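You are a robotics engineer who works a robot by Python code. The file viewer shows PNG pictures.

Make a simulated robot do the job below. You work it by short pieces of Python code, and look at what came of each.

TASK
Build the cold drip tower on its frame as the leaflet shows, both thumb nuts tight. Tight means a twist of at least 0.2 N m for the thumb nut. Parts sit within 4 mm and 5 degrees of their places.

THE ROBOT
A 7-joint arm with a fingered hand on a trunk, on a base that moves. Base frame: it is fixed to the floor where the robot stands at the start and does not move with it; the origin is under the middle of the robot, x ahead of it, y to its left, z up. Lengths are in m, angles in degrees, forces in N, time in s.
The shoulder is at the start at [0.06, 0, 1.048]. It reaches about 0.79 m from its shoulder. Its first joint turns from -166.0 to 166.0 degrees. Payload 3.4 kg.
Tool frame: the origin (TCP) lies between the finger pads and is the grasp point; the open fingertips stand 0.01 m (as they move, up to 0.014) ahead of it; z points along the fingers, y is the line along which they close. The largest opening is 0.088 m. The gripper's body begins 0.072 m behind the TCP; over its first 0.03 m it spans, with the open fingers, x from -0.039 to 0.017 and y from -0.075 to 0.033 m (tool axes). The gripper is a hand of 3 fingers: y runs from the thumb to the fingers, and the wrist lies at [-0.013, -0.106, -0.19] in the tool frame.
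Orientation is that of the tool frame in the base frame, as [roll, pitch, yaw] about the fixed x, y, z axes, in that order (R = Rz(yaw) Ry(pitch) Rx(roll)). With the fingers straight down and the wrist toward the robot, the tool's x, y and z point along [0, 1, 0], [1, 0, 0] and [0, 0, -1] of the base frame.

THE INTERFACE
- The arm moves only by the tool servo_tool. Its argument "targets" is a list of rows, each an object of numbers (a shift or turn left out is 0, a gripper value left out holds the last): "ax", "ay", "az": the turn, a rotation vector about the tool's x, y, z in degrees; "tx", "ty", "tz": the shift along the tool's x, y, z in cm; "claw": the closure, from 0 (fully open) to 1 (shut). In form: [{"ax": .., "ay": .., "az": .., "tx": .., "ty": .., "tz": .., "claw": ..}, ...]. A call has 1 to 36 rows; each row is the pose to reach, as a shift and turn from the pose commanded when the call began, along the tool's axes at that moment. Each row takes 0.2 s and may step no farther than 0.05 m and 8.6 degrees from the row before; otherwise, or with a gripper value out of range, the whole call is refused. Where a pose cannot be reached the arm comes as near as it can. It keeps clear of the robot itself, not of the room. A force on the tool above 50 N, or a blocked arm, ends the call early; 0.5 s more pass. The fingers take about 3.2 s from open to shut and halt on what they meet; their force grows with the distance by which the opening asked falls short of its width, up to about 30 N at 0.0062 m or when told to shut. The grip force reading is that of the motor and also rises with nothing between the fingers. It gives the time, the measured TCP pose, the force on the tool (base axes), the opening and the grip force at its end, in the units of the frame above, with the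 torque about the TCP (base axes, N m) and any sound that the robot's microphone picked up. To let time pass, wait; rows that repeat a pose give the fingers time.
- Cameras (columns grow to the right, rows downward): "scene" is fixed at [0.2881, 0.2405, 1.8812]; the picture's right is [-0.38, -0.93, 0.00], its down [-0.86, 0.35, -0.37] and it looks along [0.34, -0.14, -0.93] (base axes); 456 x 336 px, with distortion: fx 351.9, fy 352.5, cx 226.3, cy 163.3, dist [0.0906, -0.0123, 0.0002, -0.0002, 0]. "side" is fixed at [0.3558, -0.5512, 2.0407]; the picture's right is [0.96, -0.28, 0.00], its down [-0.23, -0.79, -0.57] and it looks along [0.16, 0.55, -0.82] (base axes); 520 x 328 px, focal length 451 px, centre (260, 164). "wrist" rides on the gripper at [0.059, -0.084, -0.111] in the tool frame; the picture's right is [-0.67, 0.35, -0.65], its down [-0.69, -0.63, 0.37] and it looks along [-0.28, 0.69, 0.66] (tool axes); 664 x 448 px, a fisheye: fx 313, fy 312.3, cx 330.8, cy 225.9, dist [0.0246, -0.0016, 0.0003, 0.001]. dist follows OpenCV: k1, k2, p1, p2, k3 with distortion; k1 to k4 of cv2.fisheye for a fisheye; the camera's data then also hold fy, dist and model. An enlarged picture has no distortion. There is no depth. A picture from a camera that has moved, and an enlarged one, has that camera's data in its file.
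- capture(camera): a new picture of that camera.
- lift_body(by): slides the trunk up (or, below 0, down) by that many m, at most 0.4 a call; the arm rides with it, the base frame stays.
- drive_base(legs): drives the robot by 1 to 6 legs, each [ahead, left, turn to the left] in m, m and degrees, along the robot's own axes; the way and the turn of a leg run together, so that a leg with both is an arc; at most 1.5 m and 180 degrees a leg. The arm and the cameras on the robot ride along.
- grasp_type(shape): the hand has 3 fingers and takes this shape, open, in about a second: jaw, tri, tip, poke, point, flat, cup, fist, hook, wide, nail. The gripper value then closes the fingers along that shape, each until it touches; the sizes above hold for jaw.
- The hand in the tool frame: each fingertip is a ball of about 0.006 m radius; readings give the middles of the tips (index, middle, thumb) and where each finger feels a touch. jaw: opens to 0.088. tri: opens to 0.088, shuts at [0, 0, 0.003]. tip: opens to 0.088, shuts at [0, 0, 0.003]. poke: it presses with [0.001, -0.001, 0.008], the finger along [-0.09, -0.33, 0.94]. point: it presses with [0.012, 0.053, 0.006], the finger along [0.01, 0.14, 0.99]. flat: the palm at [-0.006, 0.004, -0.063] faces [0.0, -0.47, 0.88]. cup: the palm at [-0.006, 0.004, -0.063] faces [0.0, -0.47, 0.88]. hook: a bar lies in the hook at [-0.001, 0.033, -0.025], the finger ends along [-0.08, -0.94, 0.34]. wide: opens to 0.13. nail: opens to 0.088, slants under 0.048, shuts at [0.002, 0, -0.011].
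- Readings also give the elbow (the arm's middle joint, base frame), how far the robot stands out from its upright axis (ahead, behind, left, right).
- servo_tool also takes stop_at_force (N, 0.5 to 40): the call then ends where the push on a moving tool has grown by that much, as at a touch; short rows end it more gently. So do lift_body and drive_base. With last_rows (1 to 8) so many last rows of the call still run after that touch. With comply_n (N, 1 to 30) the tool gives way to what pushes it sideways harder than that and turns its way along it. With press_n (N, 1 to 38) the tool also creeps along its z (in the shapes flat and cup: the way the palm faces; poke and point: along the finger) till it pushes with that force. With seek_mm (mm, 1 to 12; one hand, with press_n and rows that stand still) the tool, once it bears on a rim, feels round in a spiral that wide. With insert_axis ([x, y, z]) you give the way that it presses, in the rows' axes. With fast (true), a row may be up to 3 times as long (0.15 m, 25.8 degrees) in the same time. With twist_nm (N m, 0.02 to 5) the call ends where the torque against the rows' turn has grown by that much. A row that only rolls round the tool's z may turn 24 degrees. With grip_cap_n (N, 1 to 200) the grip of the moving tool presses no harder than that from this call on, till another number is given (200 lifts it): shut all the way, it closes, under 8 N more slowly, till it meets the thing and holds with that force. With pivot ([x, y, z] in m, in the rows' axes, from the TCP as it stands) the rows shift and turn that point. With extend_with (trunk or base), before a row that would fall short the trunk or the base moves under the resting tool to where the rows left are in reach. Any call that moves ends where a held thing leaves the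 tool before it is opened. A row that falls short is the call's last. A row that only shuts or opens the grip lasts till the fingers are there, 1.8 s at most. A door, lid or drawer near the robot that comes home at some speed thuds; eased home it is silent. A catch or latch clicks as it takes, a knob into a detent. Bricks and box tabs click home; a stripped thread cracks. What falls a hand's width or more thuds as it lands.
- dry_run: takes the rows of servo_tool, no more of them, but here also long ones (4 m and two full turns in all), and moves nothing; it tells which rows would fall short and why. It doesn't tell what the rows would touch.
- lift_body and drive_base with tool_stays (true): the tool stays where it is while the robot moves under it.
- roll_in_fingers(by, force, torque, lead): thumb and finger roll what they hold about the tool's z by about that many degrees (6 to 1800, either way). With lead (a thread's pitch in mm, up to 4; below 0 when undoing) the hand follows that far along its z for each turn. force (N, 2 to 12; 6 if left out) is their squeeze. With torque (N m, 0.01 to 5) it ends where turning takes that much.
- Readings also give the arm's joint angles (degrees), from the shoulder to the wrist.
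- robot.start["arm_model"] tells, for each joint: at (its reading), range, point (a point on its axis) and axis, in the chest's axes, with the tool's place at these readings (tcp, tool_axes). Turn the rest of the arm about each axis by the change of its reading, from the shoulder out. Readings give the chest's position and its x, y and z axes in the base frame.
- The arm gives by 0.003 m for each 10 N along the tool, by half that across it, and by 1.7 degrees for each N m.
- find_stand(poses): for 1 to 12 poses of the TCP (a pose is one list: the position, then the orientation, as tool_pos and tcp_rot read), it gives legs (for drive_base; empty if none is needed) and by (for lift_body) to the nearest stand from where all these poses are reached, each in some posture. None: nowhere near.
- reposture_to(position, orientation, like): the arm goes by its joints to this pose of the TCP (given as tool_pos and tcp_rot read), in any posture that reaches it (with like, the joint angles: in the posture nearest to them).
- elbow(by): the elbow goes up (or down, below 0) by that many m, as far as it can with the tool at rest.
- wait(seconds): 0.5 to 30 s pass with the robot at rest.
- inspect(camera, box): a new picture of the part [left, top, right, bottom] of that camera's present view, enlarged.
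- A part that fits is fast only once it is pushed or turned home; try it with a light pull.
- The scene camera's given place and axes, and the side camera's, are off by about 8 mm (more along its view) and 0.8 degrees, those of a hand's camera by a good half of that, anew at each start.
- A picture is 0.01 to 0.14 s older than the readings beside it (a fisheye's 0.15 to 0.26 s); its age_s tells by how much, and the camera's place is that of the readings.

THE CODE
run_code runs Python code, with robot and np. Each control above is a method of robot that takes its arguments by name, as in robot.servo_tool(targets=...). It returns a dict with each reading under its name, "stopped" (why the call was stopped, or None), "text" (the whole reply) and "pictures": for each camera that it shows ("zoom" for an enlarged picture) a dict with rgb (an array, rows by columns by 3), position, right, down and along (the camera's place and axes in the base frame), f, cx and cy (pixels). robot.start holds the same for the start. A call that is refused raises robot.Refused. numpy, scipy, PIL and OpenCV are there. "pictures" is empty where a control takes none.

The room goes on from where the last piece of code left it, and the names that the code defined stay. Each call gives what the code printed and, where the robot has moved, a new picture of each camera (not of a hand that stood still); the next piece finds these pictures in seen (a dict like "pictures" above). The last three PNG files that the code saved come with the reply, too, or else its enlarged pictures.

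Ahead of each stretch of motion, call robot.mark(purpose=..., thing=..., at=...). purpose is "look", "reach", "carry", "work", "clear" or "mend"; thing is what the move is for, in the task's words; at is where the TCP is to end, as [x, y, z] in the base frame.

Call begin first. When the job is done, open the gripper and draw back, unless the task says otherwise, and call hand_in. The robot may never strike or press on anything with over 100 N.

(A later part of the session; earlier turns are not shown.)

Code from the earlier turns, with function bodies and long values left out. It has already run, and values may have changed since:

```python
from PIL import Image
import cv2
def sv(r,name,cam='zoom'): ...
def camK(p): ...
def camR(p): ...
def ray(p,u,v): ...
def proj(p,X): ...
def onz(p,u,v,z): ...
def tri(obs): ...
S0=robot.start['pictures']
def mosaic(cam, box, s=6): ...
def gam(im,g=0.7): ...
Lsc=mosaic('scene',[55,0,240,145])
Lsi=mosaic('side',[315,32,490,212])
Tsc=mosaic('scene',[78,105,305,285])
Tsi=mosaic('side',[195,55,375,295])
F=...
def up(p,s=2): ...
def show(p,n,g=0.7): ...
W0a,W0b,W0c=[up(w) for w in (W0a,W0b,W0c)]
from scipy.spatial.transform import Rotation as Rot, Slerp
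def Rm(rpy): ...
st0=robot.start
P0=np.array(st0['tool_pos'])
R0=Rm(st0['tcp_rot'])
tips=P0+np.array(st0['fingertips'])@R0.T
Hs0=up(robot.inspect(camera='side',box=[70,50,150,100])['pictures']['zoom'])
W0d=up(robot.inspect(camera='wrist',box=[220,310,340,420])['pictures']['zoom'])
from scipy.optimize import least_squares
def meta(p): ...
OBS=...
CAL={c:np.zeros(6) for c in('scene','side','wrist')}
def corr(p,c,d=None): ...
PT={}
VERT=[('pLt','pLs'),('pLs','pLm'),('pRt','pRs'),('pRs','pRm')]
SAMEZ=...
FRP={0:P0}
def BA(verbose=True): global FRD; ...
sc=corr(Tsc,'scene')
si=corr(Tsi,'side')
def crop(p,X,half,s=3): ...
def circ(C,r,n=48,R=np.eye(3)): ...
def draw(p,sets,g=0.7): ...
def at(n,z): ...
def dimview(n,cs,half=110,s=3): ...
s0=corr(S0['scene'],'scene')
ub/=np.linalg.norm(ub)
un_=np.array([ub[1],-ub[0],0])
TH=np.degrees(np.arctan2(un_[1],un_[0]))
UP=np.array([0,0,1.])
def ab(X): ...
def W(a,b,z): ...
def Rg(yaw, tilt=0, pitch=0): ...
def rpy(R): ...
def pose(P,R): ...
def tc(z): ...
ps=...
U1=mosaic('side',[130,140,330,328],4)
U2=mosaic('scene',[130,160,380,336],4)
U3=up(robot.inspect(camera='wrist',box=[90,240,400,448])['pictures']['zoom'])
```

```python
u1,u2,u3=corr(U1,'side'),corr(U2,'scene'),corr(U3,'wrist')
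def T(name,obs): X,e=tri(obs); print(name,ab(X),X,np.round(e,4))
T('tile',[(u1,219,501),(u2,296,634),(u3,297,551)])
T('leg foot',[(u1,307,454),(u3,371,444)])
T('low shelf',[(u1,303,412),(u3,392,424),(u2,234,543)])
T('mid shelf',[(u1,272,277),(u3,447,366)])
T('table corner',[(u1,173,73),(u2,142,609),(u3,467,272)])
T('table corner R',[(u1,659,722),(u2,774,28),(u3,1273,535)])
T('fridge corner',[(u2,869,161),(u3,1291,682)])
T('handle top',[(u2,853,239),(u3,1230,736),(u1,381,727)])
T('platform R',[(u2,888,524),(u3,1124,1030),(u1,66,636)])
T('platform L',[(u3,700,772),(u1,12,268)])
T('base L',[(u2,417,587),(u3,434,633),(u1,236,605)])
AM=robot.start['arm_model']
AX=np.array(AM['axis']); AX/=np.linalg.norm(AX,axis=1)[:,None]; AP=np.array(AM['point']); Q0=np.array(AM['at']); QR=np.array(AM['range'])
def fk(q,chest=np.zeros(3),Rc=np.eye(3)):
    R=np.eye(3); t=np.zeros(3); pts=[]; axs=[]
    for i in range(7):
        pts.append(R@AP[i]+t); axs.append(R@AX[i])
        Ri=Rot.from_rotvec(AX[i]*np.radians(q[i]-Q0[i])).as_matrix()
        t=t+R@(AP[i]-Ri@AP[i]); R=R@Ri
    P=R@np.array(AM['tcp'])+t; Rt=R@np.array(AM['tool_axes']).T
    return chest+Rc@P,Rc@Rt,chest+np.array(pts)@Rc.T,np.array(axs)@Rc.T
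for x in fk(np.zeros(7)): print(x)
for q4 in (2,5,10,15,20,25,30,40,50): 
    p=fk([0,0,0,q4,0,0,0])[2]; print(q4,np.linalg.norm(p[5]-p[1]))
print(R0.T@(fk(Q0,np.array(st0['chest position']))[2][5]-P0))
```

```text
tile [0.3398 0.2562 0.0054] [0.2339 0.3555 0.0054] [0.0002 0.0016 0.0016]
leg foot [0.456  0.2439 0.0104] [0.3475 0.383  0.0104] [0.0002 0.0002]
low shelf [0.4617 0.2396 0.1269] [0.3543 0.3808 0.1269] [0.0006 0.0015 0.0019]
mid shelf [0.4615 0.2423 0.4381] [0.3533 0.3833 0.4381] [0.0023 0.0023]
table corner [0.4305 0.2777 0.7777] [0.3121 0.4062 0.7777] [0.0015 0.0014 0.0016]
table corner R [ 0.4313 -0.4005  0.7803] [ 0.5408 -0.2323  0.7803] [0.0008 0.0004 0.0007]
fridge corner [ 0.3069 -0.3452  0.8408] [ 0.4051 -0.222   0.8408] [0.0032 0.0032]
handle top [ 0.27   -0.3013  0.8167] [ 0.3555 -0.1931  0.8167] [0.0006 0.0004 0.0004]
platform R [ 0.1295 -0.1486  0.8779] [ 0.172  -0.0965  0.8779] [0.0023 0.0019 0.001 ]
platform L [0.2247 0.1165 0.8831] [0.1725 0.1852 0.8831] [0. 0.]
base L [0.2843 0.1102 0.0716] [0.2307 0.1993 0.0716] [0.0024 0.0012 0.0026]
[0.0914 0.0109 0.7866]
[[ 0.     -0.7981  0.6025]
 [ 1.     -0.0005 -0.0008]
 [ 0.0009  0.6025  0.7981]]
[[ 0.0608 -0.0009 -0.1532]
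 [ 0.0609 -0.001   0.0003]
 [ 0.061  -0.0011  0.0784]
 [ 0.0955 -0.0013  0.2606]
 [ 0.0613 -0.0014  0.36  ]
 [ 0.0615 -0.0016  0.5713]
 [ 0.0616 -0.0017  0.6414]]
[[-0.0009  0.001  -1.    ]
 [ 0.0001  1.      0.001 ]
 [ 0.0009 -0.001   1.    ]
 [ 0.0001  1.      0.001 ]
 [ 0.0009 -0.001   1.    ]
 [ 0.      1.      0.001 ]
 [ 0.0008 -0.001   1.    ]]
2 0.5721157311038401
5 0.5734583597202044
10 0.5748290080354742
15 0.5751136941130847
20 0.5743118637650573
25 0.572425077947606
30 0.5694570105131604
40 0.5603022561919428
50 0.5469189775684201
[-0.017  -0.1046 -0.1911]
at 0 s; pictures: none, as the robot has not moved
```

```python
wa,wb=corr(W0a,'wrist'),corr(W0b,'wrist')
T('ledge corner',[(sc,297,250),(si,722,386),(wb,507,822)])
T('foot L',[(sc,320,297),(si,737,490),(wb,324,950)])
T('foot R',[(sc,335,287),(si,748,501),(wb,347,967)])
T('paper corner',[(sc,301,211),(si,753,378),(wb,574,799)])
T('stand top L',[(corr(Lsc,'scene'),201,607),(wb,607,420)])
T('paper top L',[(corr(Lsc,'scene'),66,329),(corr(Lsi,'side'),322,31)])
T('ledge R',[(corr(Lsc,'scene'),1069,402),(corr(Lsi,'side'),570,1100)])
T('box far',[(sc,85,317),(si,694,283)])
T('box near L',[(sc,260,531),(si,479,403),(wb,64,908)])
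T('base corner',[(sc,713,699),(si,303,768),(wa,871,1078)])
X=W(0.86,0.05,0.84)
Image.fromarray(np.hstack([gam(crop(p,X,h,s)['rgb']) for p,h,s in((sc,120,3),(si,120,3),(wb,180,2))])).save('a.png')
def dv2(n,cs,half,s,cams):
    zc=np.mean([c[0] for c in cs])
    return np.hstack([draw(crop(p,at(n,zc),half,s),[circ(at(n,z),r,24) for z,r in cs]) for p in cams])
Image.fromarray(np.vstack([dv2('lL',[(0.8053,0.006)],20,12,(sc,si,wa)),dv2('kL',[(0.8053,0.004)],20,12,(sc,si,wa)),dv2('kC',[(0.8053,0.012),(0.7933,0.012)],40,6,(sc,si,wa))])).save('b.png')
Image.fromarray(np.vstack([dv2('pLt',[(1.1307,0.003),(1.1048,0.005)],80,4,(si,wb)),dv2('pLm',[(.9355,0.005),(.9355,0.008)],80,4,(si,wa))])).save('c.png')
```

```text
ledge corner [0.8703 0.0572 0.891 ] [0.8005 0.3463 0.891 ] [0.0002 0.001  0.0012]
foot L [0.8955 0.0567 0.7818] [0.8243 0.3543 0.7818] [0.0001 0.0001 0.0002]
foot R [0.8953 0.0467 0.7815] [0.8276 0.3448 0.7815] [0.0004 0.0002 0.0003]
paper corner [0.8795 0.0437 0.9054] [0.8137 0.3367 0.9054] [0.0002 0.0003 0.0002]
stand top L [1.0765 0.0574 0.9021] [0.9946 0.4158 0.9021] [0. 0.]
paper top L [1.0297 0.0445 1.1658] [0.9549 0.3879 1.1658] [0.0001 0.0001]
ledge R [ 0.8656 -0.382   0.893 ] [ 0.9436 -0.069   0.893 ] [0.0064 0.0064]
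box far [0.9405 0.1608 0.8406] [0.8318 0.4674 0.8406] [0.0008 0.0008]
box near L [0.7815 0.1615 0.8396] [0.6818 0.4146 0.8396] [0.0009 0.0005 0.0005]
base corner [0.5704 0.0386 0.7988] [0.5243 0.228  0.7988] [0.0014 0.0013 0.0021]
at 0 s; pictures: b.png, c.png
```

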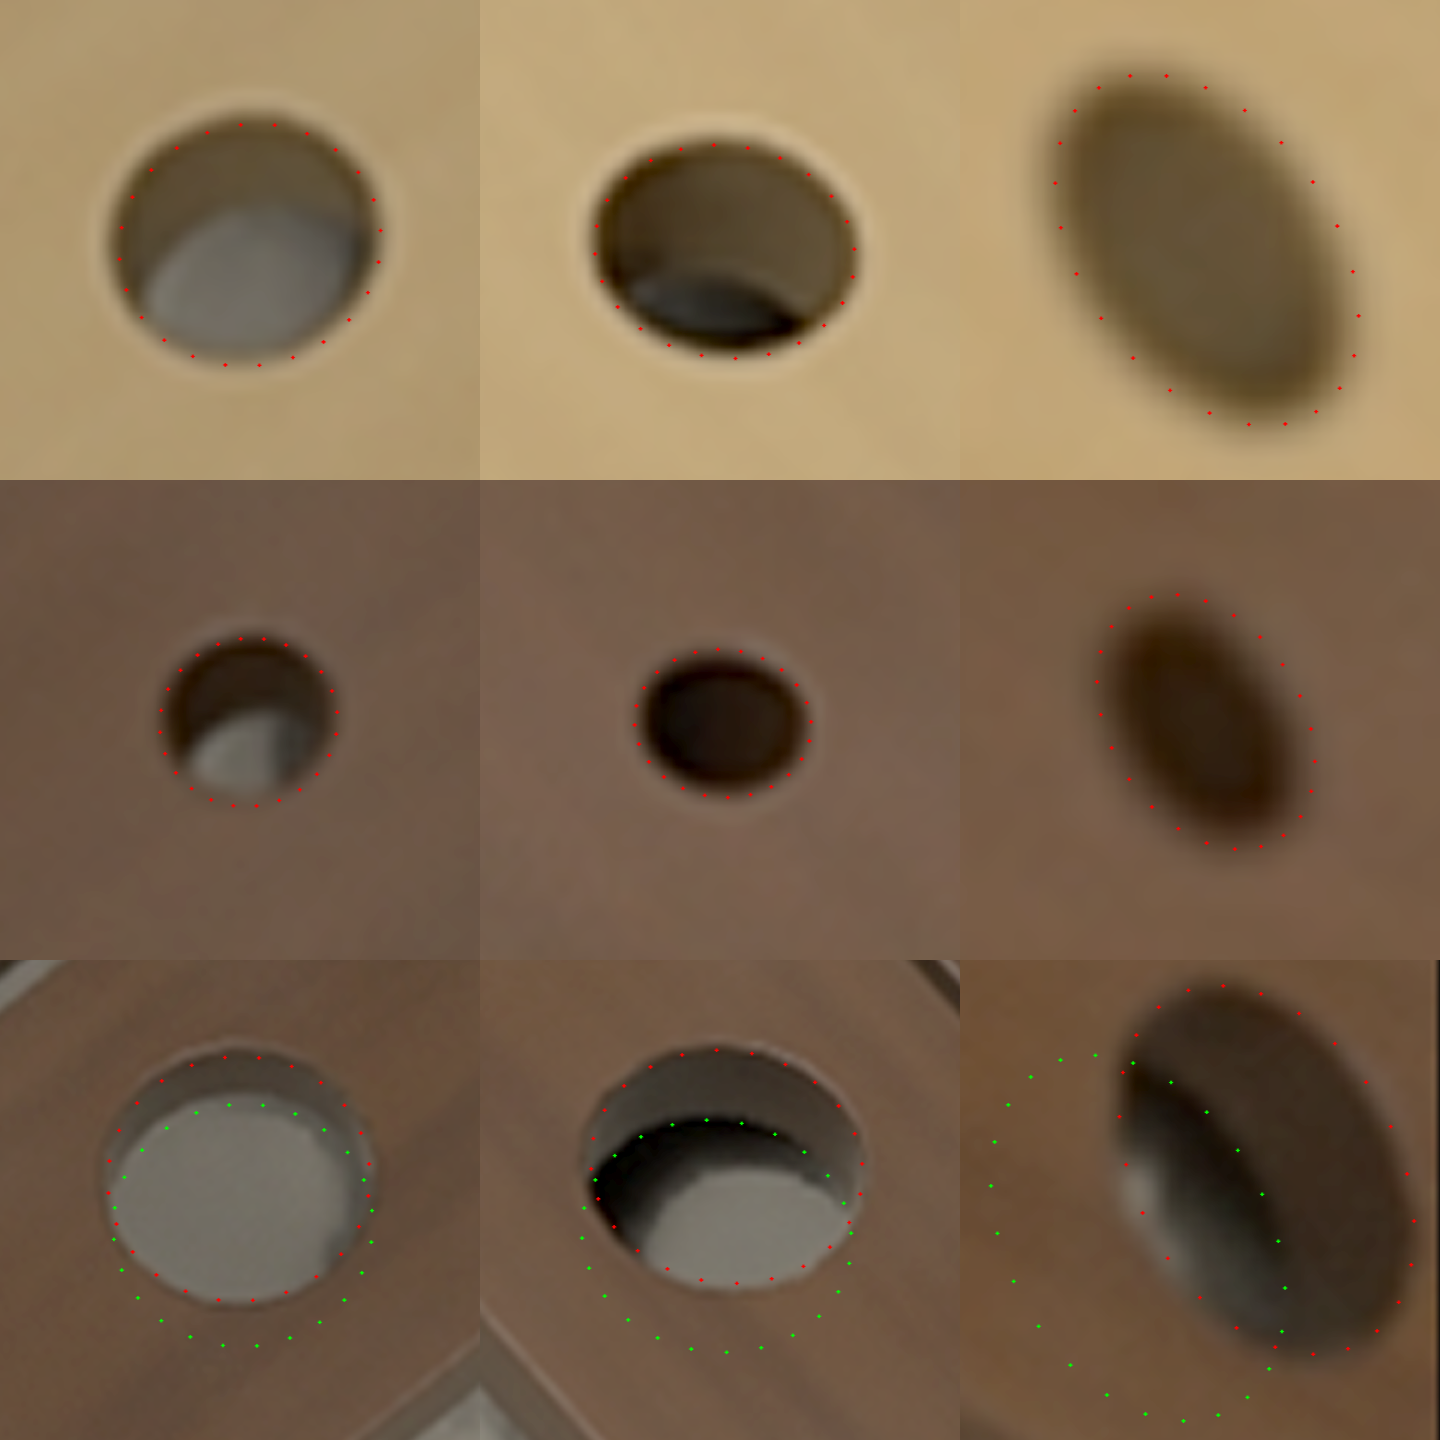

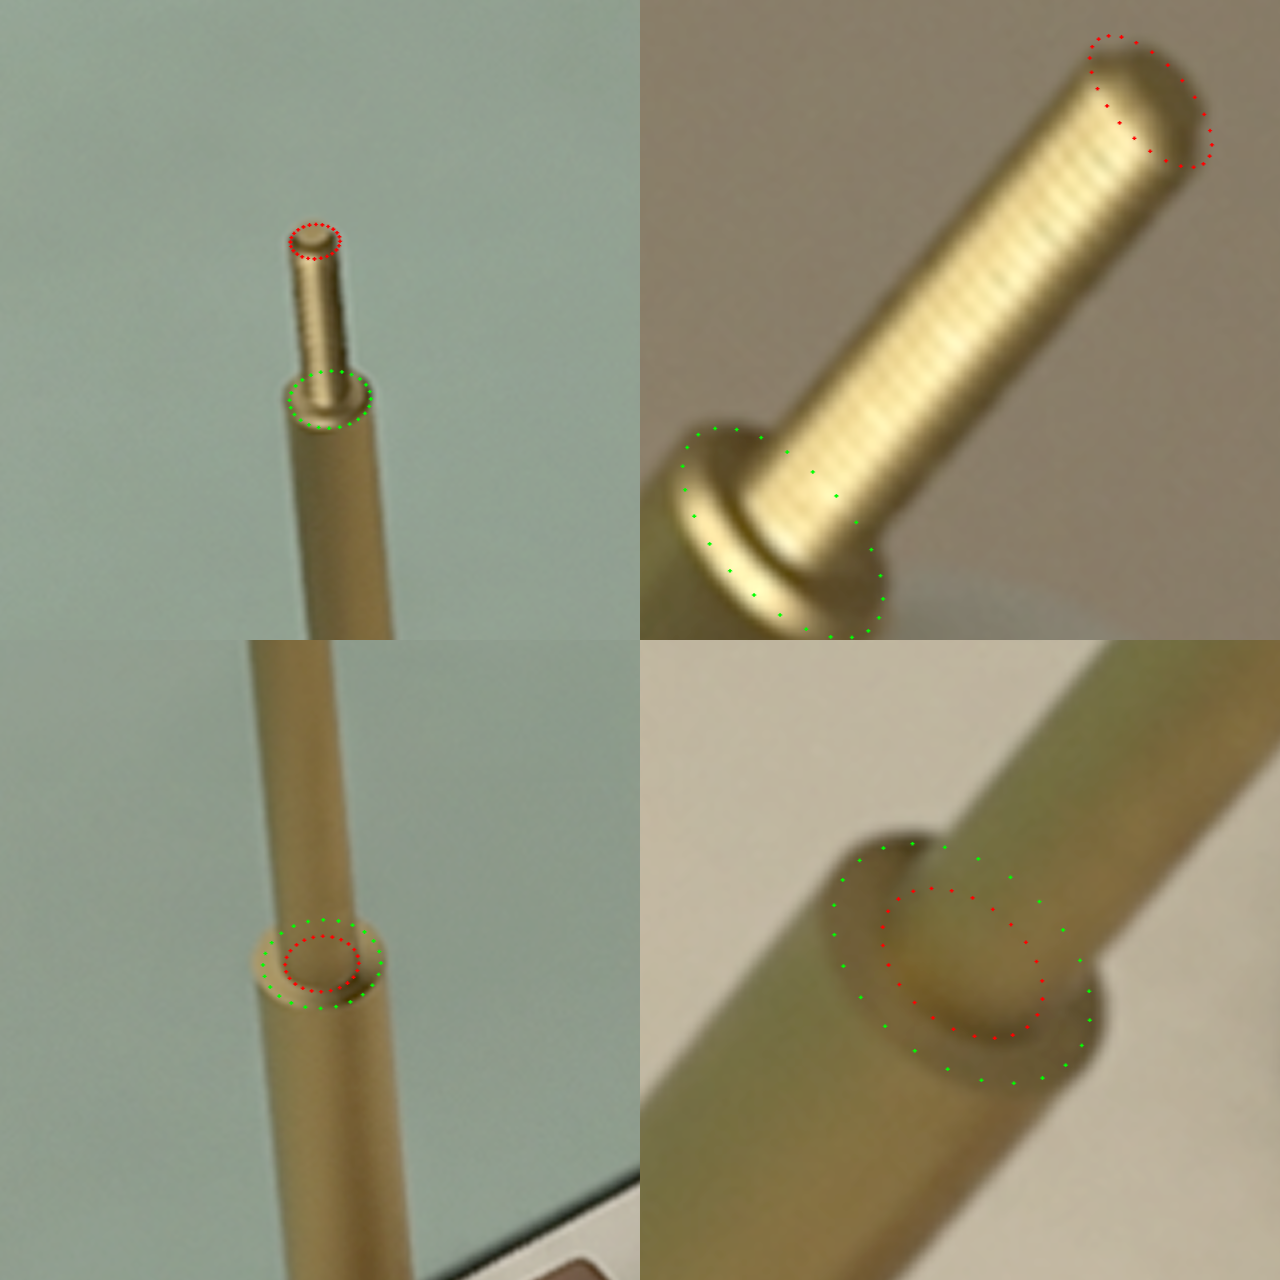

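```python
hs=corr(Hs0,'side')
def onplane(p,u,v,P,R,x):
    o=R.T@(np.array(p['position'])-P); d=R.T@ray(p,u,v); return o+d*(x-o[0])/d[0]
for n,u,v,x in[('dip',812,462,-0.017),('pip',771,373,-0.019),('mcpM',585,248,-0.015),('mcpI',560,183,0.008),('thumb ip',271,515,-0.007),('thumb mcp',267,372,0.0),('flange',130,170,-0.016)]: print(n,onplane(hs,u,v,P0,R0,x))
w0=corr(S0['wrist'],'wrist')
for n,a,b in[('mcpI',(560,183),(420,186)),('thumb mcp',(267,372),(348,326)),('thumb ip',(270,498),(290,358)),('pipI',(680,335),(372,204))]:
    X,e=tri([(hs,*a),(w0,*b)]); print(n,R0.T@(X-P0),e)
```

```text
dip [-0.017   0.0554 -0.0139]
pip [-0.019   0.0536 -0.0392]
mcpM [-0.015   0.0289 -0.073 ]
mcpI [ 0.008   0.0256 -0.0693]
thumb ip [-0.007  -0.0429 -0.0183]
thumb mcp [ 0.     -0.0346 -0.046 ]
flange [-0.016  -0.0393 -0.1099]
mcpI [ 0.0103  0.024  -0.065 ] [0.002130251424441835, 0.002130251424441764]
thumb mcp [ 0.0036 -0.0353 -0.0429] [4.1995359212358684e-05, 4.1995359212412345e-05]
thumb ip [ 0.0019 -0.044  -0.0142] [0.00030728251606125913, 0.0003072825160612762]
pipI [ 0.0063  0.0373 -0.0301] [4.737179927667791e-05, 4.737179927677736e-05]
at 0 s; pictures: none, as the robot has not moved
```

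```python
def seg(a,b,r0,r1=None,n=5):
    r1=r0 if r1 is None else r1; t=np.linspace(0,1,n)[:,None]; return np.hstack([np.array(a)*(1-t)+np.array(b)*t,r0*(1-t)+r1*t])
WR=np.array([-0.017,-0.1046,-0.1911]); A7=np.array([0,.6,.8])
def hand(w):
    h=w/2+0.006; S=[]
    for x,xm in((0.005,0.010),(-0.009,-0.014)):
        pip=[(x+xm)/2,0.022+0.62*h,-0.036]; dip=[x,0.009+0.92*h,-0.012]
        S+=[seg([x,h,.003],dip,.0065,.0075,3),seg(dip,pip,.0075,.009,3),seg(pip,[xm,.027,-.071],.009,.0095,4),seg([xm,.022,-.073],[xm-.005,-.039,-.108],.011,.018,6)]
    S+=[seg([0,-h,.002],[0,-.008-.72*h,-.017],.007,.008,3),seg([0,-.008-.72*h,-.017],[.002,-.015-.4*h,-.045],.008,.01,4),seg([.002,-.015-.4*h,-.045],[.003,-.025,-.085],.011,.016,4)]
    c=WR+0.09*A7; e1=np.array([1,0,0.]); e2=np.cross(A7,e1)
    S+=[np.array([list(c+0.026*(np.cos(t)*e1+np.sin(t)*e2))+[.013] for t in np.linspace(0,2*np.pi,12,endpoint=False)]),seg(WR+.065*A7,WR,.039,.045,4),np.array([[.059,-.084,-.111,.02]])]
    return np.vstack(S)
def sbox(X,lo,hi):
    lo,hi=np.array(lo),np.array(hi); d=np.abs(X-(lo+hi)/2)-(hi-lo)/2; return np.linalg.norm(np.maximum(d,0),axis=1)+np.minimum(d.max(1),0)
def scyl(X,c,r,z0,z1):
    d=np.stack([np.hypot(X[:,0]-c[0],X[:,1]-c[1])-r,np.abs(X[:,2]-(z0+z1)/2)-(z1-z0)/2],1); return np.linalg.norm(np.maximum(d,0),axis=1)+np.minimum(d.max(1),0)
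REF={n:ab(PT[n]) for n in('lf1','nA')}
def obst(Xw,state=()):
    X=ab(Xw); A=lambda n:ab(PT[n]); Xs=X-(A('lf1')-REF['lf1']); zt=A('nA')[2]-0.018; c=(A('pLt')+A('pRt'))/2
    D={'postL':scyl(X,A('pLt'),.0056,zt,A('pLt')[2]),'postR':scyl(X,A('pRt'),.0056,zt,A('pRt')[2]),'lowL':scyl(X,A('pLt'),.009,zt,A('pLm')[2]),'lowR':scyl(X,A('pRt'),.009,zt,A('pLm')[2]),
    'ledge':sbox(Xs,[.869,-.39,.889],[1.08,.058,.903]),'foot':sbox(Xs,[.895,.046,.78],[1.08,.057,.9]),'box':sbox(Xs,[.781,.092,.78],[.941,.162,.842]),'table':sbox(X,[.43,-.4,.7],[1.1,1.5,zt]),'base':sbox(X,[c[0]-.06,c[1]-.11,zt],[c[0]+.06,c[1]+.11,zt+.024]),'fridge':sbox(X,[-.4,-1,0],[.32,-.3,.86])}
    Y=Xs-[.8795,0,.9054]; Y=np.stack([Y[:,0]*.5+Y[:,2]*.866,Y[:,1],-Y[:,0]*.866+Y[:,2]*.5],1); D['leaf']=sbox(Y,[0,-.38,-.05],[.302,.045,0])
    for n,r in(('blue',.029),('clear',.029),('car',.0375),('bask',.03),('nA',.012),('nB',.012),('lid',.03)):
        if 'no'+n not in state: D[n]=scyl(X,A(n),r,zt,A(n)[2])
    if 'mid' in state: D['mid']=sbox(X,[c[0]-.027,c[1]-.095,A('pLm')[2]],[c[0]+.027,c[1]+.095,A('pLm')[2]+.012])
    if 'cyl' in state: D['cyl']=scyl(X,c,.03,A('pLm')[2],A('pLm')[2]+.122)
    if 'top' in state: D['top']=sbox(X,[c[0]-.027,c[1]-.095,A('pLs')[2]],[c[0]+.027,c[1]+.095,A('pLs')[2]+.012])
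    if 'nuts' in state:
        for n in('pLs','pRs'): D['nut'+n]=scyl(X,A(n),.012,A(n)[2],A(n)[2]+.031)
    if 'tank' in state: D['tank']=scyl(X,c,.03,A('pLs')[2],A('pLs')[2]+.118)
    return D
def elbow_at(Sh,Wr,sw):
    l1,l2=0.2626,0.3126; d=np.linalg.norm(Wr-Sh); e=(Wr-Sh)/d; x=(l1**2-l2**2+d*d)/(2*d); h=np.sqrt(max(l1**2-x*x,0))
    u=UP-e*(e@UP); u/=np.linalg.norm(u); l=np.cross(u,e); s=np.radians(sw); o=np.cos(s)*u+np.sin(s)*l
    return Sh+x*e+h*o,o
def clear(P,R,w,Sh,sws=(0,),state=(),extra=None,skip=('table',)):
    H=hand(w); S=[np.hstack([P+H[:,:3]@R.T,H[:,3:]])]; Wr=P+R@WR
    if extra is not None: S.append(np.hstack([P+extra[:,:3]@R.T,extra[:,3:]]))
    for sw in sws:
        E,o=elbow_at(Sh,Wr,sw); f=(Wr-(E-0.034*o)); f/=np.linalg.norm(f); a6=np.cross(f,R@A7); a6/=np.linalg.norm(a6)+1e-9
        S+=[seg(E-0.034*o,Wr,.047,.044,16),np.array([list(E)+[.06]]),seg(Wr-.025*a6,Wr+.025*a6,.043,n=3)]
    S=np.vstack(S); D=obst(S[:,:3],state); m={k:float((v-S[:,3]).min()) for k,v in D.items() if k not in skip}
    ks=sorted(m,key=m.get); return m[ks[0]],[(k,round(m[k],3)) for k in ks[:3]],float(np.linalg.norm(Wr-Sh))
def search(P,w,Sh,state,yaws,tilts,pitches,sws=(-30,30),reach=0.563,n=4):
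    out=[]
    for y in yaws:
        for t in tilts:
            for p in pitches:
                R=Rg(y,t,p)
                if np.linalg.norm(P+R@WR-Sh)>reach: continue
                c=clear(P,R,w,Sh,sws,state); out.append((round(c[0],3),y,t,p,c[1],round(c[2],3)))
    out.sort(key=lambda o:-o[0]+1e-4*(abs(o[2])+2*abs(o[3])))
    for o in out[:n]: print('   ',o)
for b0 in(-0.03,0.03,0.09):
    Sh=W(0.216,b0,1.048); print('b0',b0)
    print(' clear'); search(at('clear',.91),.08,Sh,('mid','noclear'),range(-90,121,10),range(-60,61,10),(0,10))
    print(' nB'); search(at('nB',.795),.04,Sh,('mid','cyl','top','nonB','nonA'),range(-20,91,5),(0,),(0,),n=2)
    print(' nA'); search(at('nA',.795),.04,Sh,('mid','cyl','top','nonA'),range(-20,121,5),(0,),(0,),n=2)
    print(' blue'); search(at('blue',.925),.08,Sh,('mid','cyl','top','nuts','noclear','noblue'),range(-40,141,10),range(-70,71,10),(0,),n=3)
    for n in('bask','disc','lC'): print(' ',n,[round(np.linalg.norm(PT[n]+Rg(y)@WR-Sh),3) for y in(0,-30,-50)])
```

```text
b0 -0.03
 clear
    (0.005, -10, 40, 0, [('blue', 0.005), ('leaf', 0.009), ('postR', 0.014)], 0.562)
    (0.003, -20, 50, 0, [('postR', 0.003), ('leaf', 0.003), ('blue', 0.004)], 0.537)
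    (0.002, -30, 50, 10, [('leaf', 0.002), ('postR', 0.005), ('blue', 0.006)], 0.544)
    (-0.0, -10, 50, 0, [('leaf', -0.0), ('blue', 0.004), ('ledge', 0.025)], 0.558)
 nB
    (0.008, 10, 0, 0, [('foot', 0.008), ('ledge', 0.008), ('postR', 0.01)], 0.53)
    (0.006, 15, 0, 0, [('foot', 0.006), ('ledge', 0.007), ('postR', 0.017)], 0.533)
 nA
    (0.009, 20, 0, 0, [('mid', 0.009), ('lowR', 0.01), ('postR', 0.013)], 0.464)
    (0.008, 25, 0, 0, [('lowR', 0.008), ('box', 0.011), ('mid', 0.011)], 0.469)
 blue
    (0.041, 20, 50, 0, [('leaf', 0.041), ('ledge', 0.049), ('top', 0.057)], 0.558)
    (0.039, 130, -70, 0, [('ledge', 0.039), ('leaf', 0.053), ('foot', 0.056)], 0.539)
    (0.038, 130, -60, 0, [('ledge', 0.038), ('top', 0.048), ('leaf', 0.053)], 0.55)
  bask [np.float64(0.466), np.float64(0.441), np.float64(0.444)]
  disc [np.float64(0.4), np.float64(0.362), np.float64(0.353)]
  lC [np.float64(0.471), np.float64(0.468), np.float64(0.484)]
b0 0.03
 clear
    (0.005, -70, 40, 0, [('blue', 0.005), ('postR', 0.008), ('postL', 0.012)], 0.544)
    (0.002, 30, -40, 0, [('blue', 0.002), ('postR', 0.004), ('postL', 0.026)], 0.56)
    (0.002, -80, 40, 10, [('postR', 0.002), ('blue', 0.005), ('ledge', 0.009)], 0.55)
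    (0.001, 30, -50, 0, [('blue', 0.001), ('postL', 0.004), ('postR', 0.02)], 0.553)
 nB
    (0.006, 30, 0, 0, [('foot', 0.006), ('ledge', 0.006), ('box', 0.018)], 0.55)
    (0.005, 20, 0, 0, [('foot', 0.005), ('ledge', 0.007), ('postR', 0.009)], 0.538)
 nA
    (0.008, 25, 0, 0, [('lowR', 0.008), ('box', 0.011), ('mid', 0.011)], 0.47)
    (0.008, 30, 0, 0, [('box', 0.008), ('lowR', 0.01), ('mid', 0.011)], 0.476)
 blue
    (0.039, 130, -70, 0, [('ledge', 0.039), ('top', 0.046), ('postR', 0.049)], 0.546)
    (0.036, 130, -60, 0, [('top', 0.036), ('ledge', 0.038), ('postR', 0.043)], 0.556)
    (0.035, 10, 60, 0, [('ledge', 0.035), ('leaf', 0.036), ('top', 0.041)], 0.539)
  bask [np.float64(0.503), np.float64(0.473), np.float64(0.472)]
  disc [np.float64(0.45), np.float64(0.408), np.float64(0.395)]
  lC [np.float64(0.488), np.float64(0.478), np.float64(0.49)]
b0 0.09
 clear
    (0.008, -50, 20, 0, [('postR', 0.008), ('blue', 0.016), ('ledge', 0.02)], 0.562)
    (0.008, -60, 30, 0, [('postR', 0.008), ('blue', 0.011), ('postL', 0.013)], 0.544)
    (0.005, -80, 40, 10, [('blue', 0.005), ('postL', 0.005), ('ledge', 0.009)], 0.537)
    (0.004, -70, 30, 10, [('postR', 0.004), ('ledge', 0.01), ('foot', 0.012)], 0.557)
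 nB
    (0.006, 30, 0, 0, [('foot', 0.006), ('ledge', 0.006), ('postR', 0.012)], 0.56)
    (0.005, 25, 0, 0, [('postR', 0.005), ('foot', 0.005), ('ledge', 0.006)], 0.553)
 nA
    (0.007, 30, 0, 0, [('postR', 0.007), ('box', 0.008), ('lowR', 0.01)], 0.486)
    (0.006, 35, 0, 0, [('box', 0.006), ('mid', 0.011), ('postR', 0.011)], 0.493)
 blue
    (0.039, 130, -70, 0, [('ledge', 0.039), ('postR', 0.039), ('top', 0.046)], 0.56)
    (0.035, 10, 60, 0, [('postR', 0.035), ('ledge', 0.035), ('leaf', 0.036)], 0.552)
    (0.025, 0, 70, 0, [('ledge', 0.025), ('postR', 0.032), ('leaf', 0.033)], 0.524)
  bask [np.float64(0.544), np.float64(0.51), np.float64(0.505)]
  disc [np.float64(0.502), np.float64(0.457), np.float64(0.442)]
  lC [np.float64(0.511), np.float64(0.495), np.float64(0.503)]
at 0 s; pictures: none, as the robot has not moved
```

```python
def brief(r):
    print('stop:',r['stopped'],'| ab',ab(r['tool_pos']),'rot',r['tcp_rot'],'F',r['wrist_force'],'T',r['ft_torque'],'w',r['width'],'g',r['grip_force'])
    print('   q',r['joint angles'],'elbow',ab(r['elbow']),'chest',ab(r['chest position']),r['robot x, y, heading'][2],'t',r['t'])
    ex={k:v for k,v in r.items() if k not in st0 and k!='text'}
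    if ex: print('   ',ex)
e=W(0.158+0.214,0.12+0.315,1.233)
robot.mark(purpose='reach',thing='carafe',at=[float(v) for v in at('car',0.881)])
r=robot.drive_base(legs=[[0.09,0.137,TH]]); brief(r)
c=ab(list(r['robot x, y, heading'][:2])+[0]); print(c)
r=robot.drive_base(legs=[[float(0.158-c[0]),float(0.12-c[1]),0]]); brief(r); print(r['text'])
LAST=r
```

```text
stop: None | ab [0.3174 0.4372 1.231 ] rot [180.0, 0.1, 110.7] F [0.4, -1.6, -0.1] T [0.01, -0.03, -0.01] w 0.0876 g 0.0
   q [-3.1, -13.8, 62.9, 80.0, -21.5, 90.7, 63.6] elbow [0.1212 0.146  1.3064] chest [0.1093 0.1197 1.0459] 20.9 t 1.8
[0.1092 0.1184 0.    ]
stop: None | ab [0.3659 0.439  1.2309] rot [180.0, 0.1, 110.7] F [0.3, -0.1, 0.6] T [0.01, 0.01, -0.01] w 0.0876 g 0.1
   q [-3.1, -13.8, 62.8, 80.0, -21.4, 90.7, 63.6] elbow [0.1669 0.1486 1.3026] chest [0.1575 0.1225 1.0462] 20.8 t 3.0
t: 3.0
tool_pos: [0.1971, 0.5364, 1.2309]
tcp_rot: [180.0, 0.1, 110.7]
wrist_force: [0.3, -0.1, 0.6]
ft_torque: [0.01, 0.01, -0.01]
width: 0.0876
grip_force: 0.1
shape: jaw
fingertips: [[0.0053, 0.0488, 0.002], [-0.0089, 0.0501, 0.0032], [0.0004, -0.0505, 0.0014]]
joint angles: [-3.1, -13.8, 62.8, 80.0, -21.4, 90.7, 63.6]
elbow: [0.1073, 0.196, 1.3026]
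trunk travel left (down, up): [-0.521, 0.069]
robot x, y, heading: [0.1056, 0.1708, 20.8]
stands out: [0.278, 0.27, 0.391, 0.28]
chest position: [0.1072, 0.1683, 1.0462]
chest axes: [[0.9355, 0.3533, 0.0007], [-0.3533, 0.9355, -0.001], [-0.001, 0.0007, 1.0]]
at 3 s; pictures: scene, wrist, side
```

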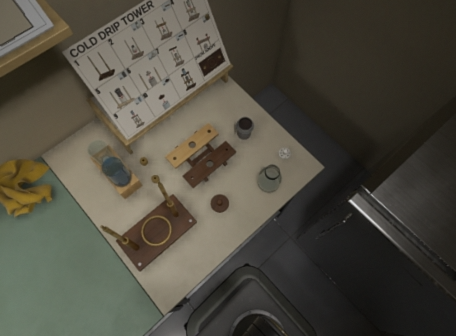

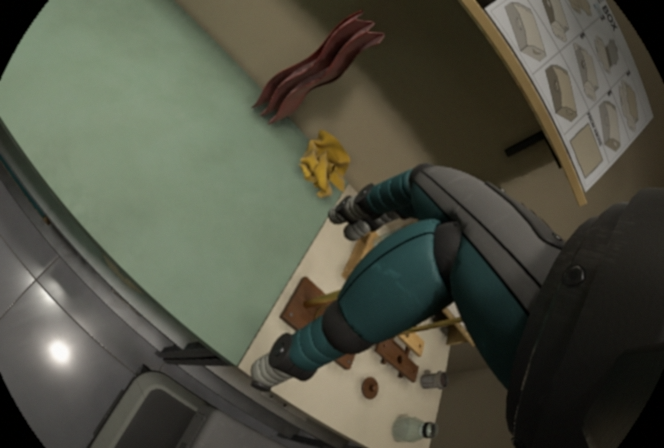

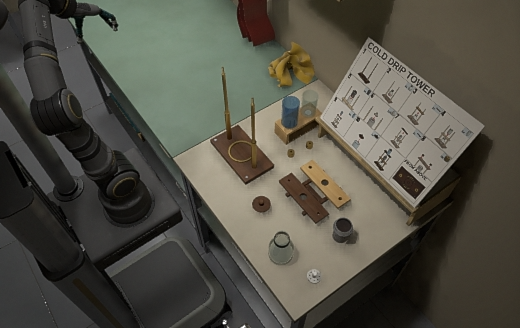

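```python
def cur(): return np.array(LAST['tool_pos']),Rm(LAST['tcp_rot'])
def claw(w): return float(np.clip(1-w/0.088,0,1))
def plan(wps,v=0.04,wv=7.0,rnd=0.05,acc=0.012,start=None):
    # wps: list of (P,R or None, width or None) -> list of poses, corners rounded, eased at both ends
    P,R=cur() if start is None else start; Ps=[P]; Rs=[R]; Ws=[None]
    for w in wps: Ps.append(np.array(w[0],float)); Rs.append(Rs[-1] if len(w)<2 or w[1] is None else w[1]); Ws.append(w[2] if len(w)>2 else None)
    Ps=np.array(Ps); rr=Rot.from_matrix(np.array(Rs))
    L=np.array([max(np.linalg.norm(Ps[i+1]-Ps[i]),np.degrees((rr[i].inv()*rr[i+1]).magnitude())/wv*v,1e-6) for i in range(len(Ps)-1)]); S=np.r_[0,np.cumsum(L)]
    n=1
    while True:
        st=np.minimum(v,acc*np.minimum(np.arange(1,n+1),np.arange(n,0,-1)))
        if st.sum()>=S[-1]: break
        n+=1
    ss=np.minimum(np.cumsum(st)/st.sum()*S[-1],S[-1]); sl=Slerp(S,rr); lin=lambda s:np.array([np.interp(s,S,Ps[:,k]) for k in range(3)])
    wi=[i for i,w in enumerate(Ws) if w is not None]; out=[]
    for s in ss:
        p=lin(s)
        for i in range(1,len(Ps)-1):
            d=min(rnd,L[i-1]/2,L[i]/2)
            if abs(s-S[i])<d: t=(s-S[i]+d)/(2*d); p=(1-t)**2*lin(S[i]-d)+2*t*(1-t)*Ps[i]+t*t*lin(S[i]+d)
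        w=float(np.interp(s,[0]+[S[i] for i in wi],[LAST['width']]+[Ws[i] for i in wi])) if wi else None
        out.append((p,sl(s).as_matrix(),w))
    return out
def rows(path):
    P,R=cur(); out=[]
    for p,Rr,w in path:
        t=R.T@(p-P)*100; a=Rot.from_matrix(R.T@Rr).as_rotvec(degrees=True)
        d=dict(tx=float(t[0]),ty=float(t[1]),tz=float(t[2]),ax=float(a[0]),ay=float(a[1]),az=float(a[2]))
        if w is not None: d['claw']=claw(w)
        out.append(d)
    return out
def shoulder(): return np.array(LAST['chest position'])+np.array(LAST['chest axes']).T@AP[1]
def swivel(r=None):
    r=r or LAST; Sh=shoulder(); Wr=np.array(r['tool_pos'])+Rm(r['tcp_rot'])@WR; e=(Wr-Sh)/np.linalg.norm(Wr-Sh); u=UP-e*(e@UP); u/=np.linalg.norm(u); l=np.cross(u,e); d=np.array(r['elbow'])-Sh
    return float(np.degrees(np.arctan2(d@l,d@u)))
def check(path,state,w=None,extra=None,sws=(-30,30),skip=('table',)):
    cs=[clear(p,R,ww or w or LAST['width'],shoulder(),sws,state,extra,skip) for p,R,ww in path]
    i=int(np.argmin([c[0] for c in cs])); print(len(path),'rows; min clearance row',i,cs[i][1],'reach',round(min(c[2] for c in cs),3),round(max(c[2] for c in cs),3),'|',robot.dry_run(targets=rows(path))['text'].split('fingertips')[0])
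    return cs[i][0]
def do(r):
    global LAST
    LAST=r; brief(r); print('   swivel',round(swivel())); return r
def run(path,**k): return do(robot.servo_tool(targets=rows(path),**k))
def mark(p,t,X): robot.mark(purpose=p,thing=t,at=[float(v) for v in X])
path=plan([(W(0.49,0.2,1.2),Rg(-5)),(W(0.51,-0.1,1.08),Rg(-22)),(at('car',0.99),Rg(-28),0.07),(at('car',0.925),Rg(-28),0.07)],v=0.045,rnd=0.1)
if check(path,())>0.01:
    mark('reach','carafe',at('car',0.883)); run(path)
```

```text
21 rows; min clearance row 20 [('car', 0.021), ('bask', 0.132), ('lid', 0.176)] reach 0.338 0.474 | every row is in reach

stop: None | ab [ 0.5183 -0.2217  0.9234] rot [179.9, 0.2, 81.9] F [0.0, 0.3, -0.3] T [-0.01, 0.0, 0.0] w 0.0698 g 0.2
   q [-72.4, -27.1, -122.7, 113.4, -13.9, 18.2, -19.4] elbow [ 0.2061 -0.0159  1.2699] chest [0.1573 0.1222 1.0474] 20.8 t 8.5
    {"joints allow a turn about the tool's z of": [10.0, -130.0]}
   swivel -23
at 8 s; pictures: scene, wrist, side
```

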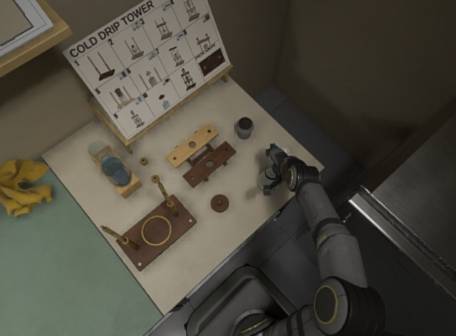

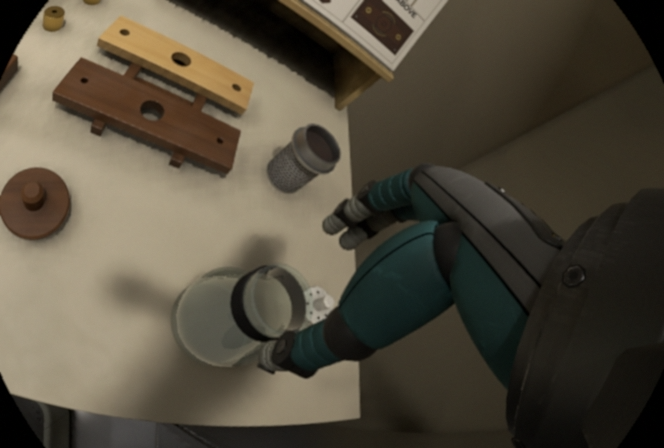

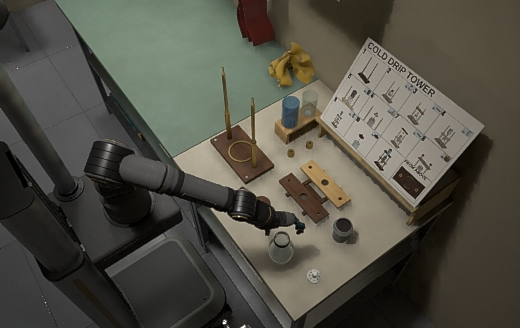

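```python
CAP={}
def snap():
    for c in('scene','side','wrist'): CAP[c]=robot.capture(camera=c)['pictures'][c]
def look(cam,X,half,N=360,upv=None):
    # virtual pinhole picture centred on X (uncorrected camera data kept in 'raw'), half = half field in m
    b=CAP[cam]; bc=corr(b,cam); X=np.array(X,float); d=X-bc['position']; D=np.linalg.norm(d); d/=D
    dn=-(UP if upv is None else np.array(upv,float)); dn=dn-d*(d@dn); dn/=np.linalg.norm(dn); rt=np.cross(dn,d)
    uv=proj(bc,[X+half*(i*rt+j*dn) for i in(-1,0,1) for j in(-1,0,1)]); H,Wd=b['rgb'].shape[:2]
    lo=uv.min(0)-2; hi=uv.max(0)+2; c=(lo+hi)/2; h=np.maximum((hi-lo)/2,16)
    box=[int(max(0,c[0]-h[0])),int(max(0,c[1]-h[1])),int(min(Wd,c[0]+h[0]+1)),int(min(H,c[1]+h[1]+1))]
    v=dict(position=bc['position'],right=rt,down=dn,along=d,f=N/2*D/half,cx=N/2,cy=N/2,cam=cam)
    try:
        assert box[2]-box[0]>8 and box[3]-box[1]>8
        z=robot.inspect(camera=cam,box=box)['pictures']['zoom']
    except Exception as e:
        v['rgb']=np.zeros((N,N,3),np.uint8); return v
    zc=corr(z,cam); Hm=camK(v)@camR(v)@camR(zc).T@np.linalg.inv(camK(zc))
    v['rgb']=cv2.warpPerspective(z['rgb'],Hm,(N,N),flags=cv2.INTER_CUBIC); v['raw']=meta(z); v['Hi']=np.linalg.inv(Hm); return v
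def addobs(v,fr,name,u,w,sig):
    q=v['Hi']@[u,w,1]; OBS.append((v['cam'],fr,v['raw'],name,q[0]/q[2],q[1]/q[2],sig*v['raw']['f']/v['f']))
def sheet(ims,name,nc=4):
    ims=list(ims)
    while len(ims)%nc: ims.append(np.zeros_like(ims[0]))
    Image.fromarray(np.vstack([np.hstack(ims[i:i+nc]) for i in range(0,len(ims),nc)])).save(name)
def ball(v,X,r,n=20): return circ(X,r,n,camR(v).T)
def tipsW(): P,R=cur(); return P+np.array(LAST['fingertips'])@R.T
RAD={'lL':.0062,'lR':.0062,'kL':.0038,'kR':.0038,'lC':.0125,'kC':.0125,'nA':.0033,'nB':.0033,'dL':.0042,'dR':.0042,'lid':.006,'bask':.025,'car':.021,'disc':.0055,'blue':.029,'clear':.029,'pLt':.002,'pRt':.002,'pLs':.0055,'pRs':.0055,'pLm':.009,'pRm':.009,'ring':.044}
def feats(names,name,cam='wrist'):
    V={n:look(cam,PT[n],max(0.015,RAD[n]*1.5)) for n in names}
    sheet([draw(V[n],[circ(PT[n],RAD[n],20),[PT[n]]]) for n in names],name); return V
snap()
V1=feats(['lL','lC','lR','nA','kL','kC','kR','lid','bask','car'],'a.png')
tp=tipsW(); VT={(c,i):look(c,tp[i],0.02) for c in('scene','side','wrist') for i in range(3)}
sheet([draw(v,[ball(v,tp[i],.006)],0.5) for (c,i),v in VT.items()],'b.png',3)
```

```text
at 8 s; pictures: a.png, b.png
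```

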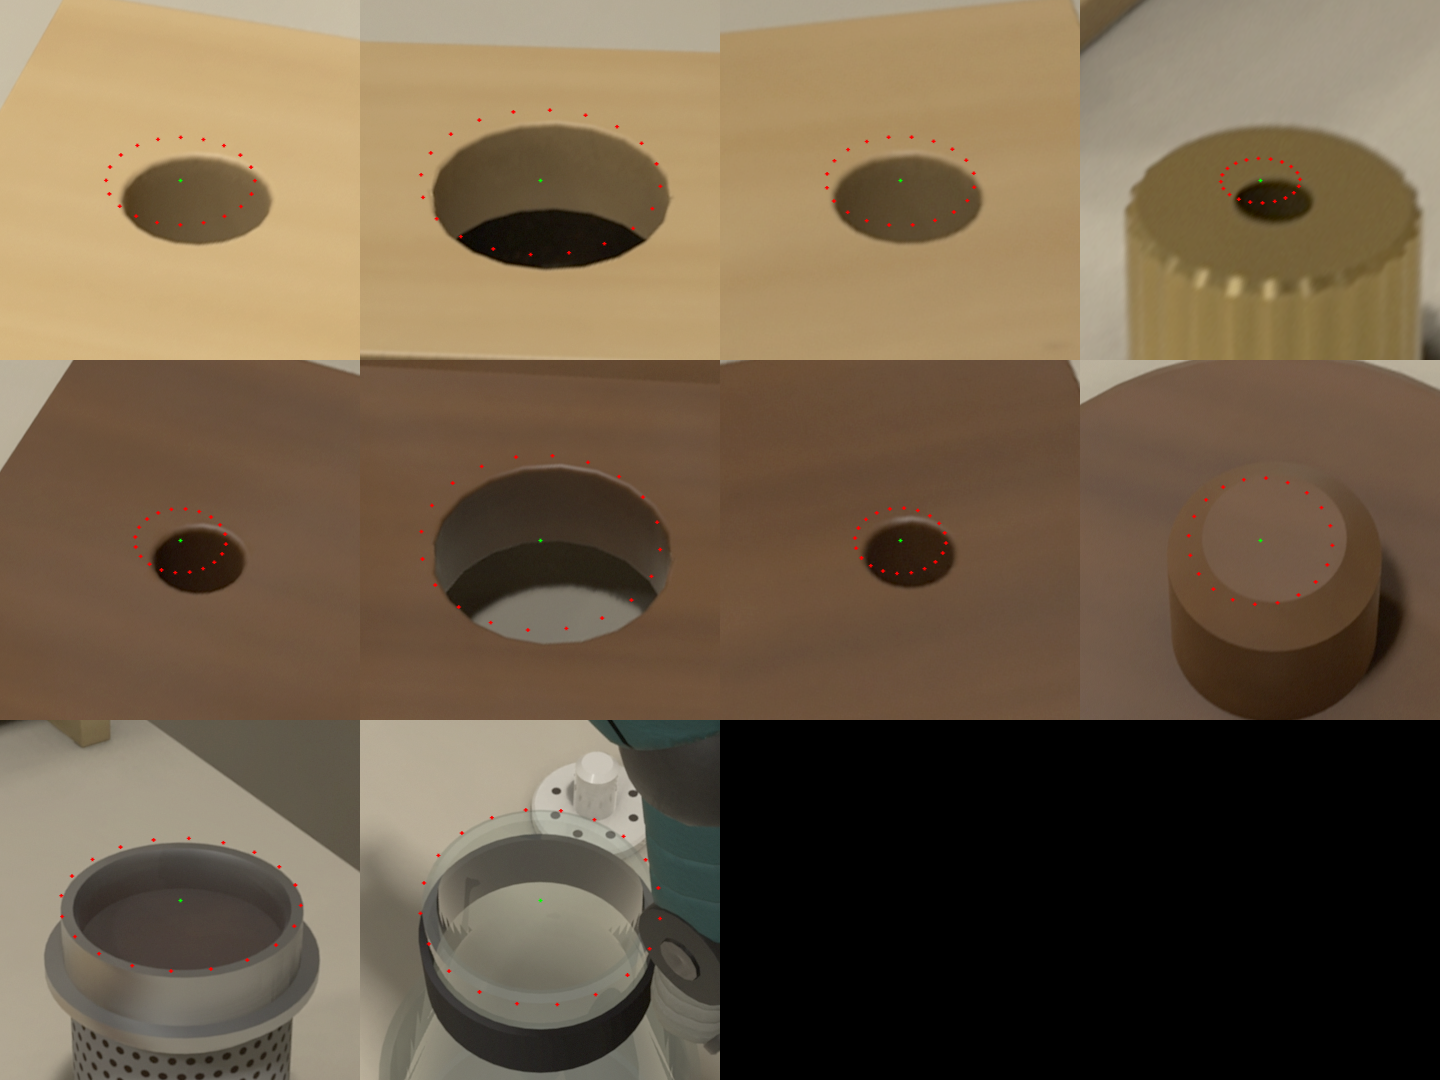

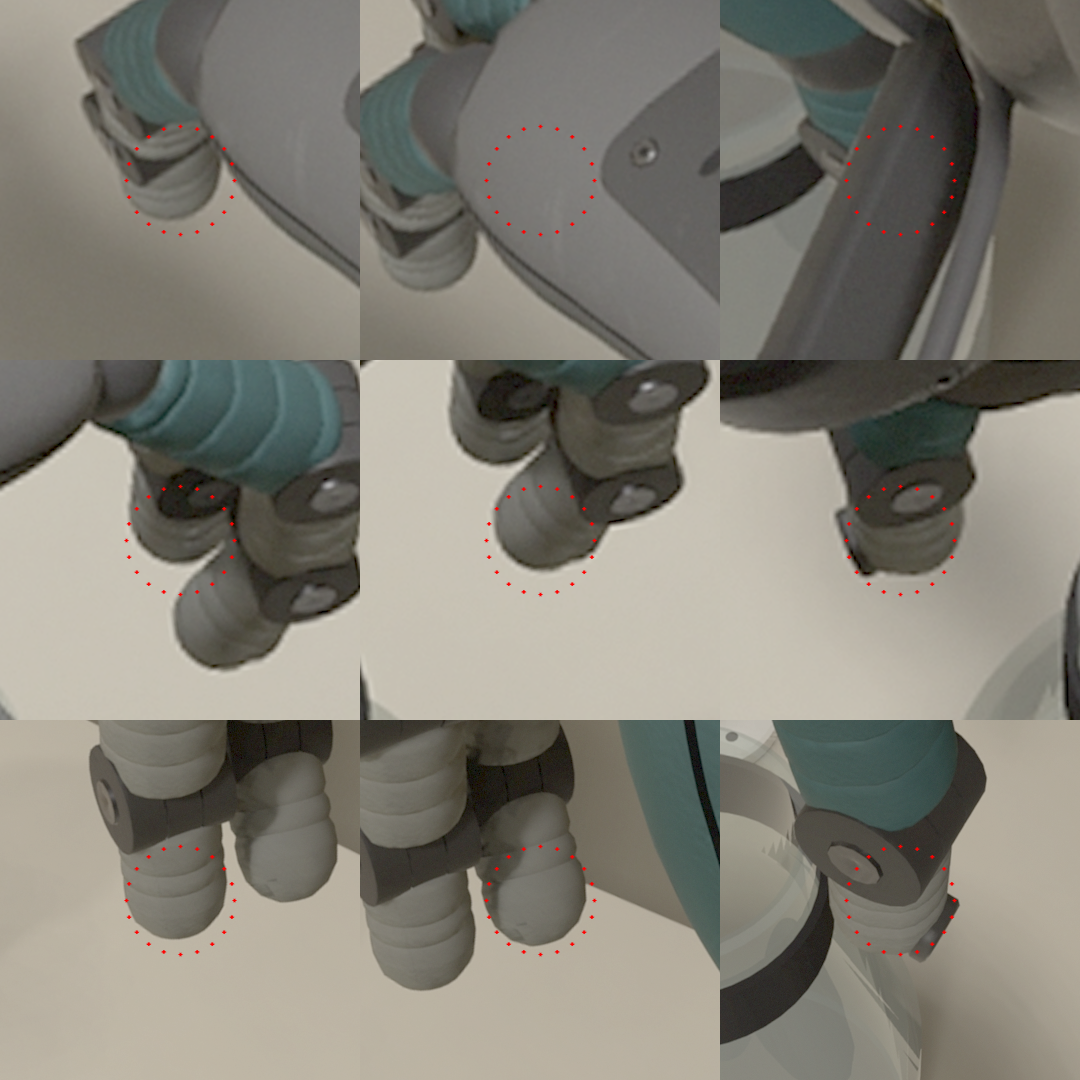

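```python
FRP[1]=cur()[0]
for n,(u,v,s) in {'lL':(196.5,199.5,1.5),'lC':(551,196,1.5),'lR':(908,199,1.5),'nA':(1273.5,201,2),'kL':(198.5,560,1.5),'kC':(552,553,1.5),'kR':(909,553.5,1.5),'bask':(182,908,2),'car':(538,905,6)}.items(): addobs(V1[n],1,n,u%360,v%360,s)
addobs(VT['scene',0],1,tp[0],169,169,6); addobs(VT['side',1],1,tp[1],544-360,521-360,6); addobs(VT['side',0],1,tp[0],182,513-360,6); addobs(VT['side',2],1,tp[2],905-720,522-360,8)
addobs(VT['wrist',0],None,tp[0],175,889-720,6); addobs(VT['wrist',1],None,tp[1],534-360,895-720,6)
BA()
```

```text
bask [ 0.7544 -0.0321  0.8526] [1.4 0.9 1.3]
blue [0.7284 0.3947 0.9444] [1.8 1.8 3.2]
car [ 0.5612 -0.0365  0.8923] [1.  0.9 1.9]
clear [0.8082 0.4239 0.9207] [2.1 2.  3.5]
dL [0.4684 0.4265 0.7994] [1.1 0.9 1.1]
dR [0.5328 0.2451 0.7994] [0.9 0.7 1.1]
disc [ 0.6332 -0.1301  0.8015] [0.9 0.8 1.6]
kC [0.6869 0.1213 0.802 ] [0.8 0.7 1.1]
kL [0.6618 0.1921 0.802 ] [0.9 0.7 1.1]
kR [0.712  0.0505 0.802 ] [0.9 0.7 1.1]
lC [0.7716 0.1513 0.802 ] [1.  0.8 1.1]
lL [0.7466 0.2223 0.802 ] [1.  0.8 1.1]
lR [0.7967 0.0807 0.802 ] [1.  0.8 1.1]
lf0 [0.944  0.3731 1.1373] [1.5 1.4 1.5]
lf1 [0.8203 0.3294 0.9096] [1.4 1.1 1.6]
lf2 [ 0.954  -0.0503  0.9094] [1.5 1.2 2.1]
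lid [0.5525 0.1393 0.8052] [0.8 0.7 1.1]
nA [0.7067 0.3042 0.7982] [1.  0.9 1.2]
nB [0.7799 0.32   0.7982] [1.2 1.  1.2]
pLm [0.5183 0.4217 0.9332] [0.9 0.8 1.2]
pLs [0.5183 0.4217 1.1032] [0.9 0.8 0.9]
pLt [0.5183 0.4217 1.1292] [0.9 0.8 0.9]
pRm [0.5686 0.28   0.9332] [0.8 0.7 1.2]
pRs [0.5686 0.28   1.1032] [0.8 0.7 0.9]
pRt [0.5686 0.28   1.1292] [0.8 0.7 0.9]
ring [0.5427 0.351  0.8028] [1.1 1.  1.8]
scene [ 2.2 -1.3 -8.4] [ 0.6  -0.57  0.4 ]
side [-2.4  2.4 -2.4] [-0.08  0.31 -0.03]
wrist [ 2.6 -0.9 -1.5] [ 0.07 -0.14 -0.02]
rms 0.46596425694202925 [('wrist', None, 'tip', np.float64(1.5)), ('wrist', None, 'tip', np.float64(1.3)), ('side', 1, 'tip', np.float64(1.3)), ('side', None, 'kL', np.float64(1.1)), ('scene', None, 'lid', np.float64(1.0)), ('wrist', None, 'tip', np.float64(0.9))]
at 8 s; pictures: none, as the robot has not moved
```

```python
R=Rg(-28); G=at('car',0.880)+R[:,0]*0.001
mark('reach','carafe',G)
path=plan([(G,R,0.058)],v=0.02,acc=0.008); path+=[(G,R,0.0)]
r=run(path,grip_cap_n=12); print(r['text'])
```

```text
stop: None | ab [ 0.5185 -0.2228  0.8837] rot [179.8, 0.0, 81.2] F [-0.2, 0.9, 0.7] T [-0.05, -0.03, 0.02] w 0.0345 g 8.3
   q [-79.4, -31.3, -131.0, 114.6, -17.9, 11.6, -17.0] elbow [ 0.2193 -0.0335  1.2571] chest [0.1573 0.1222 1.0474] 20.8 t 11.4
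    {'touch': [[0.0039, 0.0189, 0.0029], [-0.0073, 0.0194, 0.003], [0.0004, -0.0222, 0.0018]], "joints allow a turn about the tool's z of": [10.0, -160.0]}
   swivel -23
t: 11.4
tool_pos: [0.5632, -0.0356, 0.8837]
tcp_rot: [179.8, 0.0, 81.2]
wrist_force: [-0.2, 0.9, 0.7]
ft_torque: [-0.05, -0.03, 0.02]
width: 0.0345
grip_force: 8.3
shape: jaw
fingertips: [[0.0051, 0.0212, 0.0029], [-0.0099, 0.0233, 0.0039], [0.0001, -0.0262, 0.0022]]
touch: [[0.0039, 0.0189, 0.0029], [-0.0073, 0.0194, 0.003], [0.0004, -0.0222, 0.0018]]
joint angles: [-79.4, -31.3, -131.0, 114.6, -17.9, 11.6, -17.0]
elbow: [0.2178, 0.0421, 1.2571]
joints allow a turn about the tool's z of: [10.0, -160.0]
trunk travel left (down, up): [-0.521, 0.069]
robot x, y, heading: [0.1056, 0.1708, 20.8]
stands out: [0.399, 0.27, 0.267, 0.393]
chest position: [0.1071, 0.168, 1.0474]
chest axes: [[0.9355, 0.3534, 0.0006], [-0.3534, 0.9355, 0.0001], [-0.0006, -0.0003, 1.0]]
at 11 s; pictures: scene, wrist, side
```

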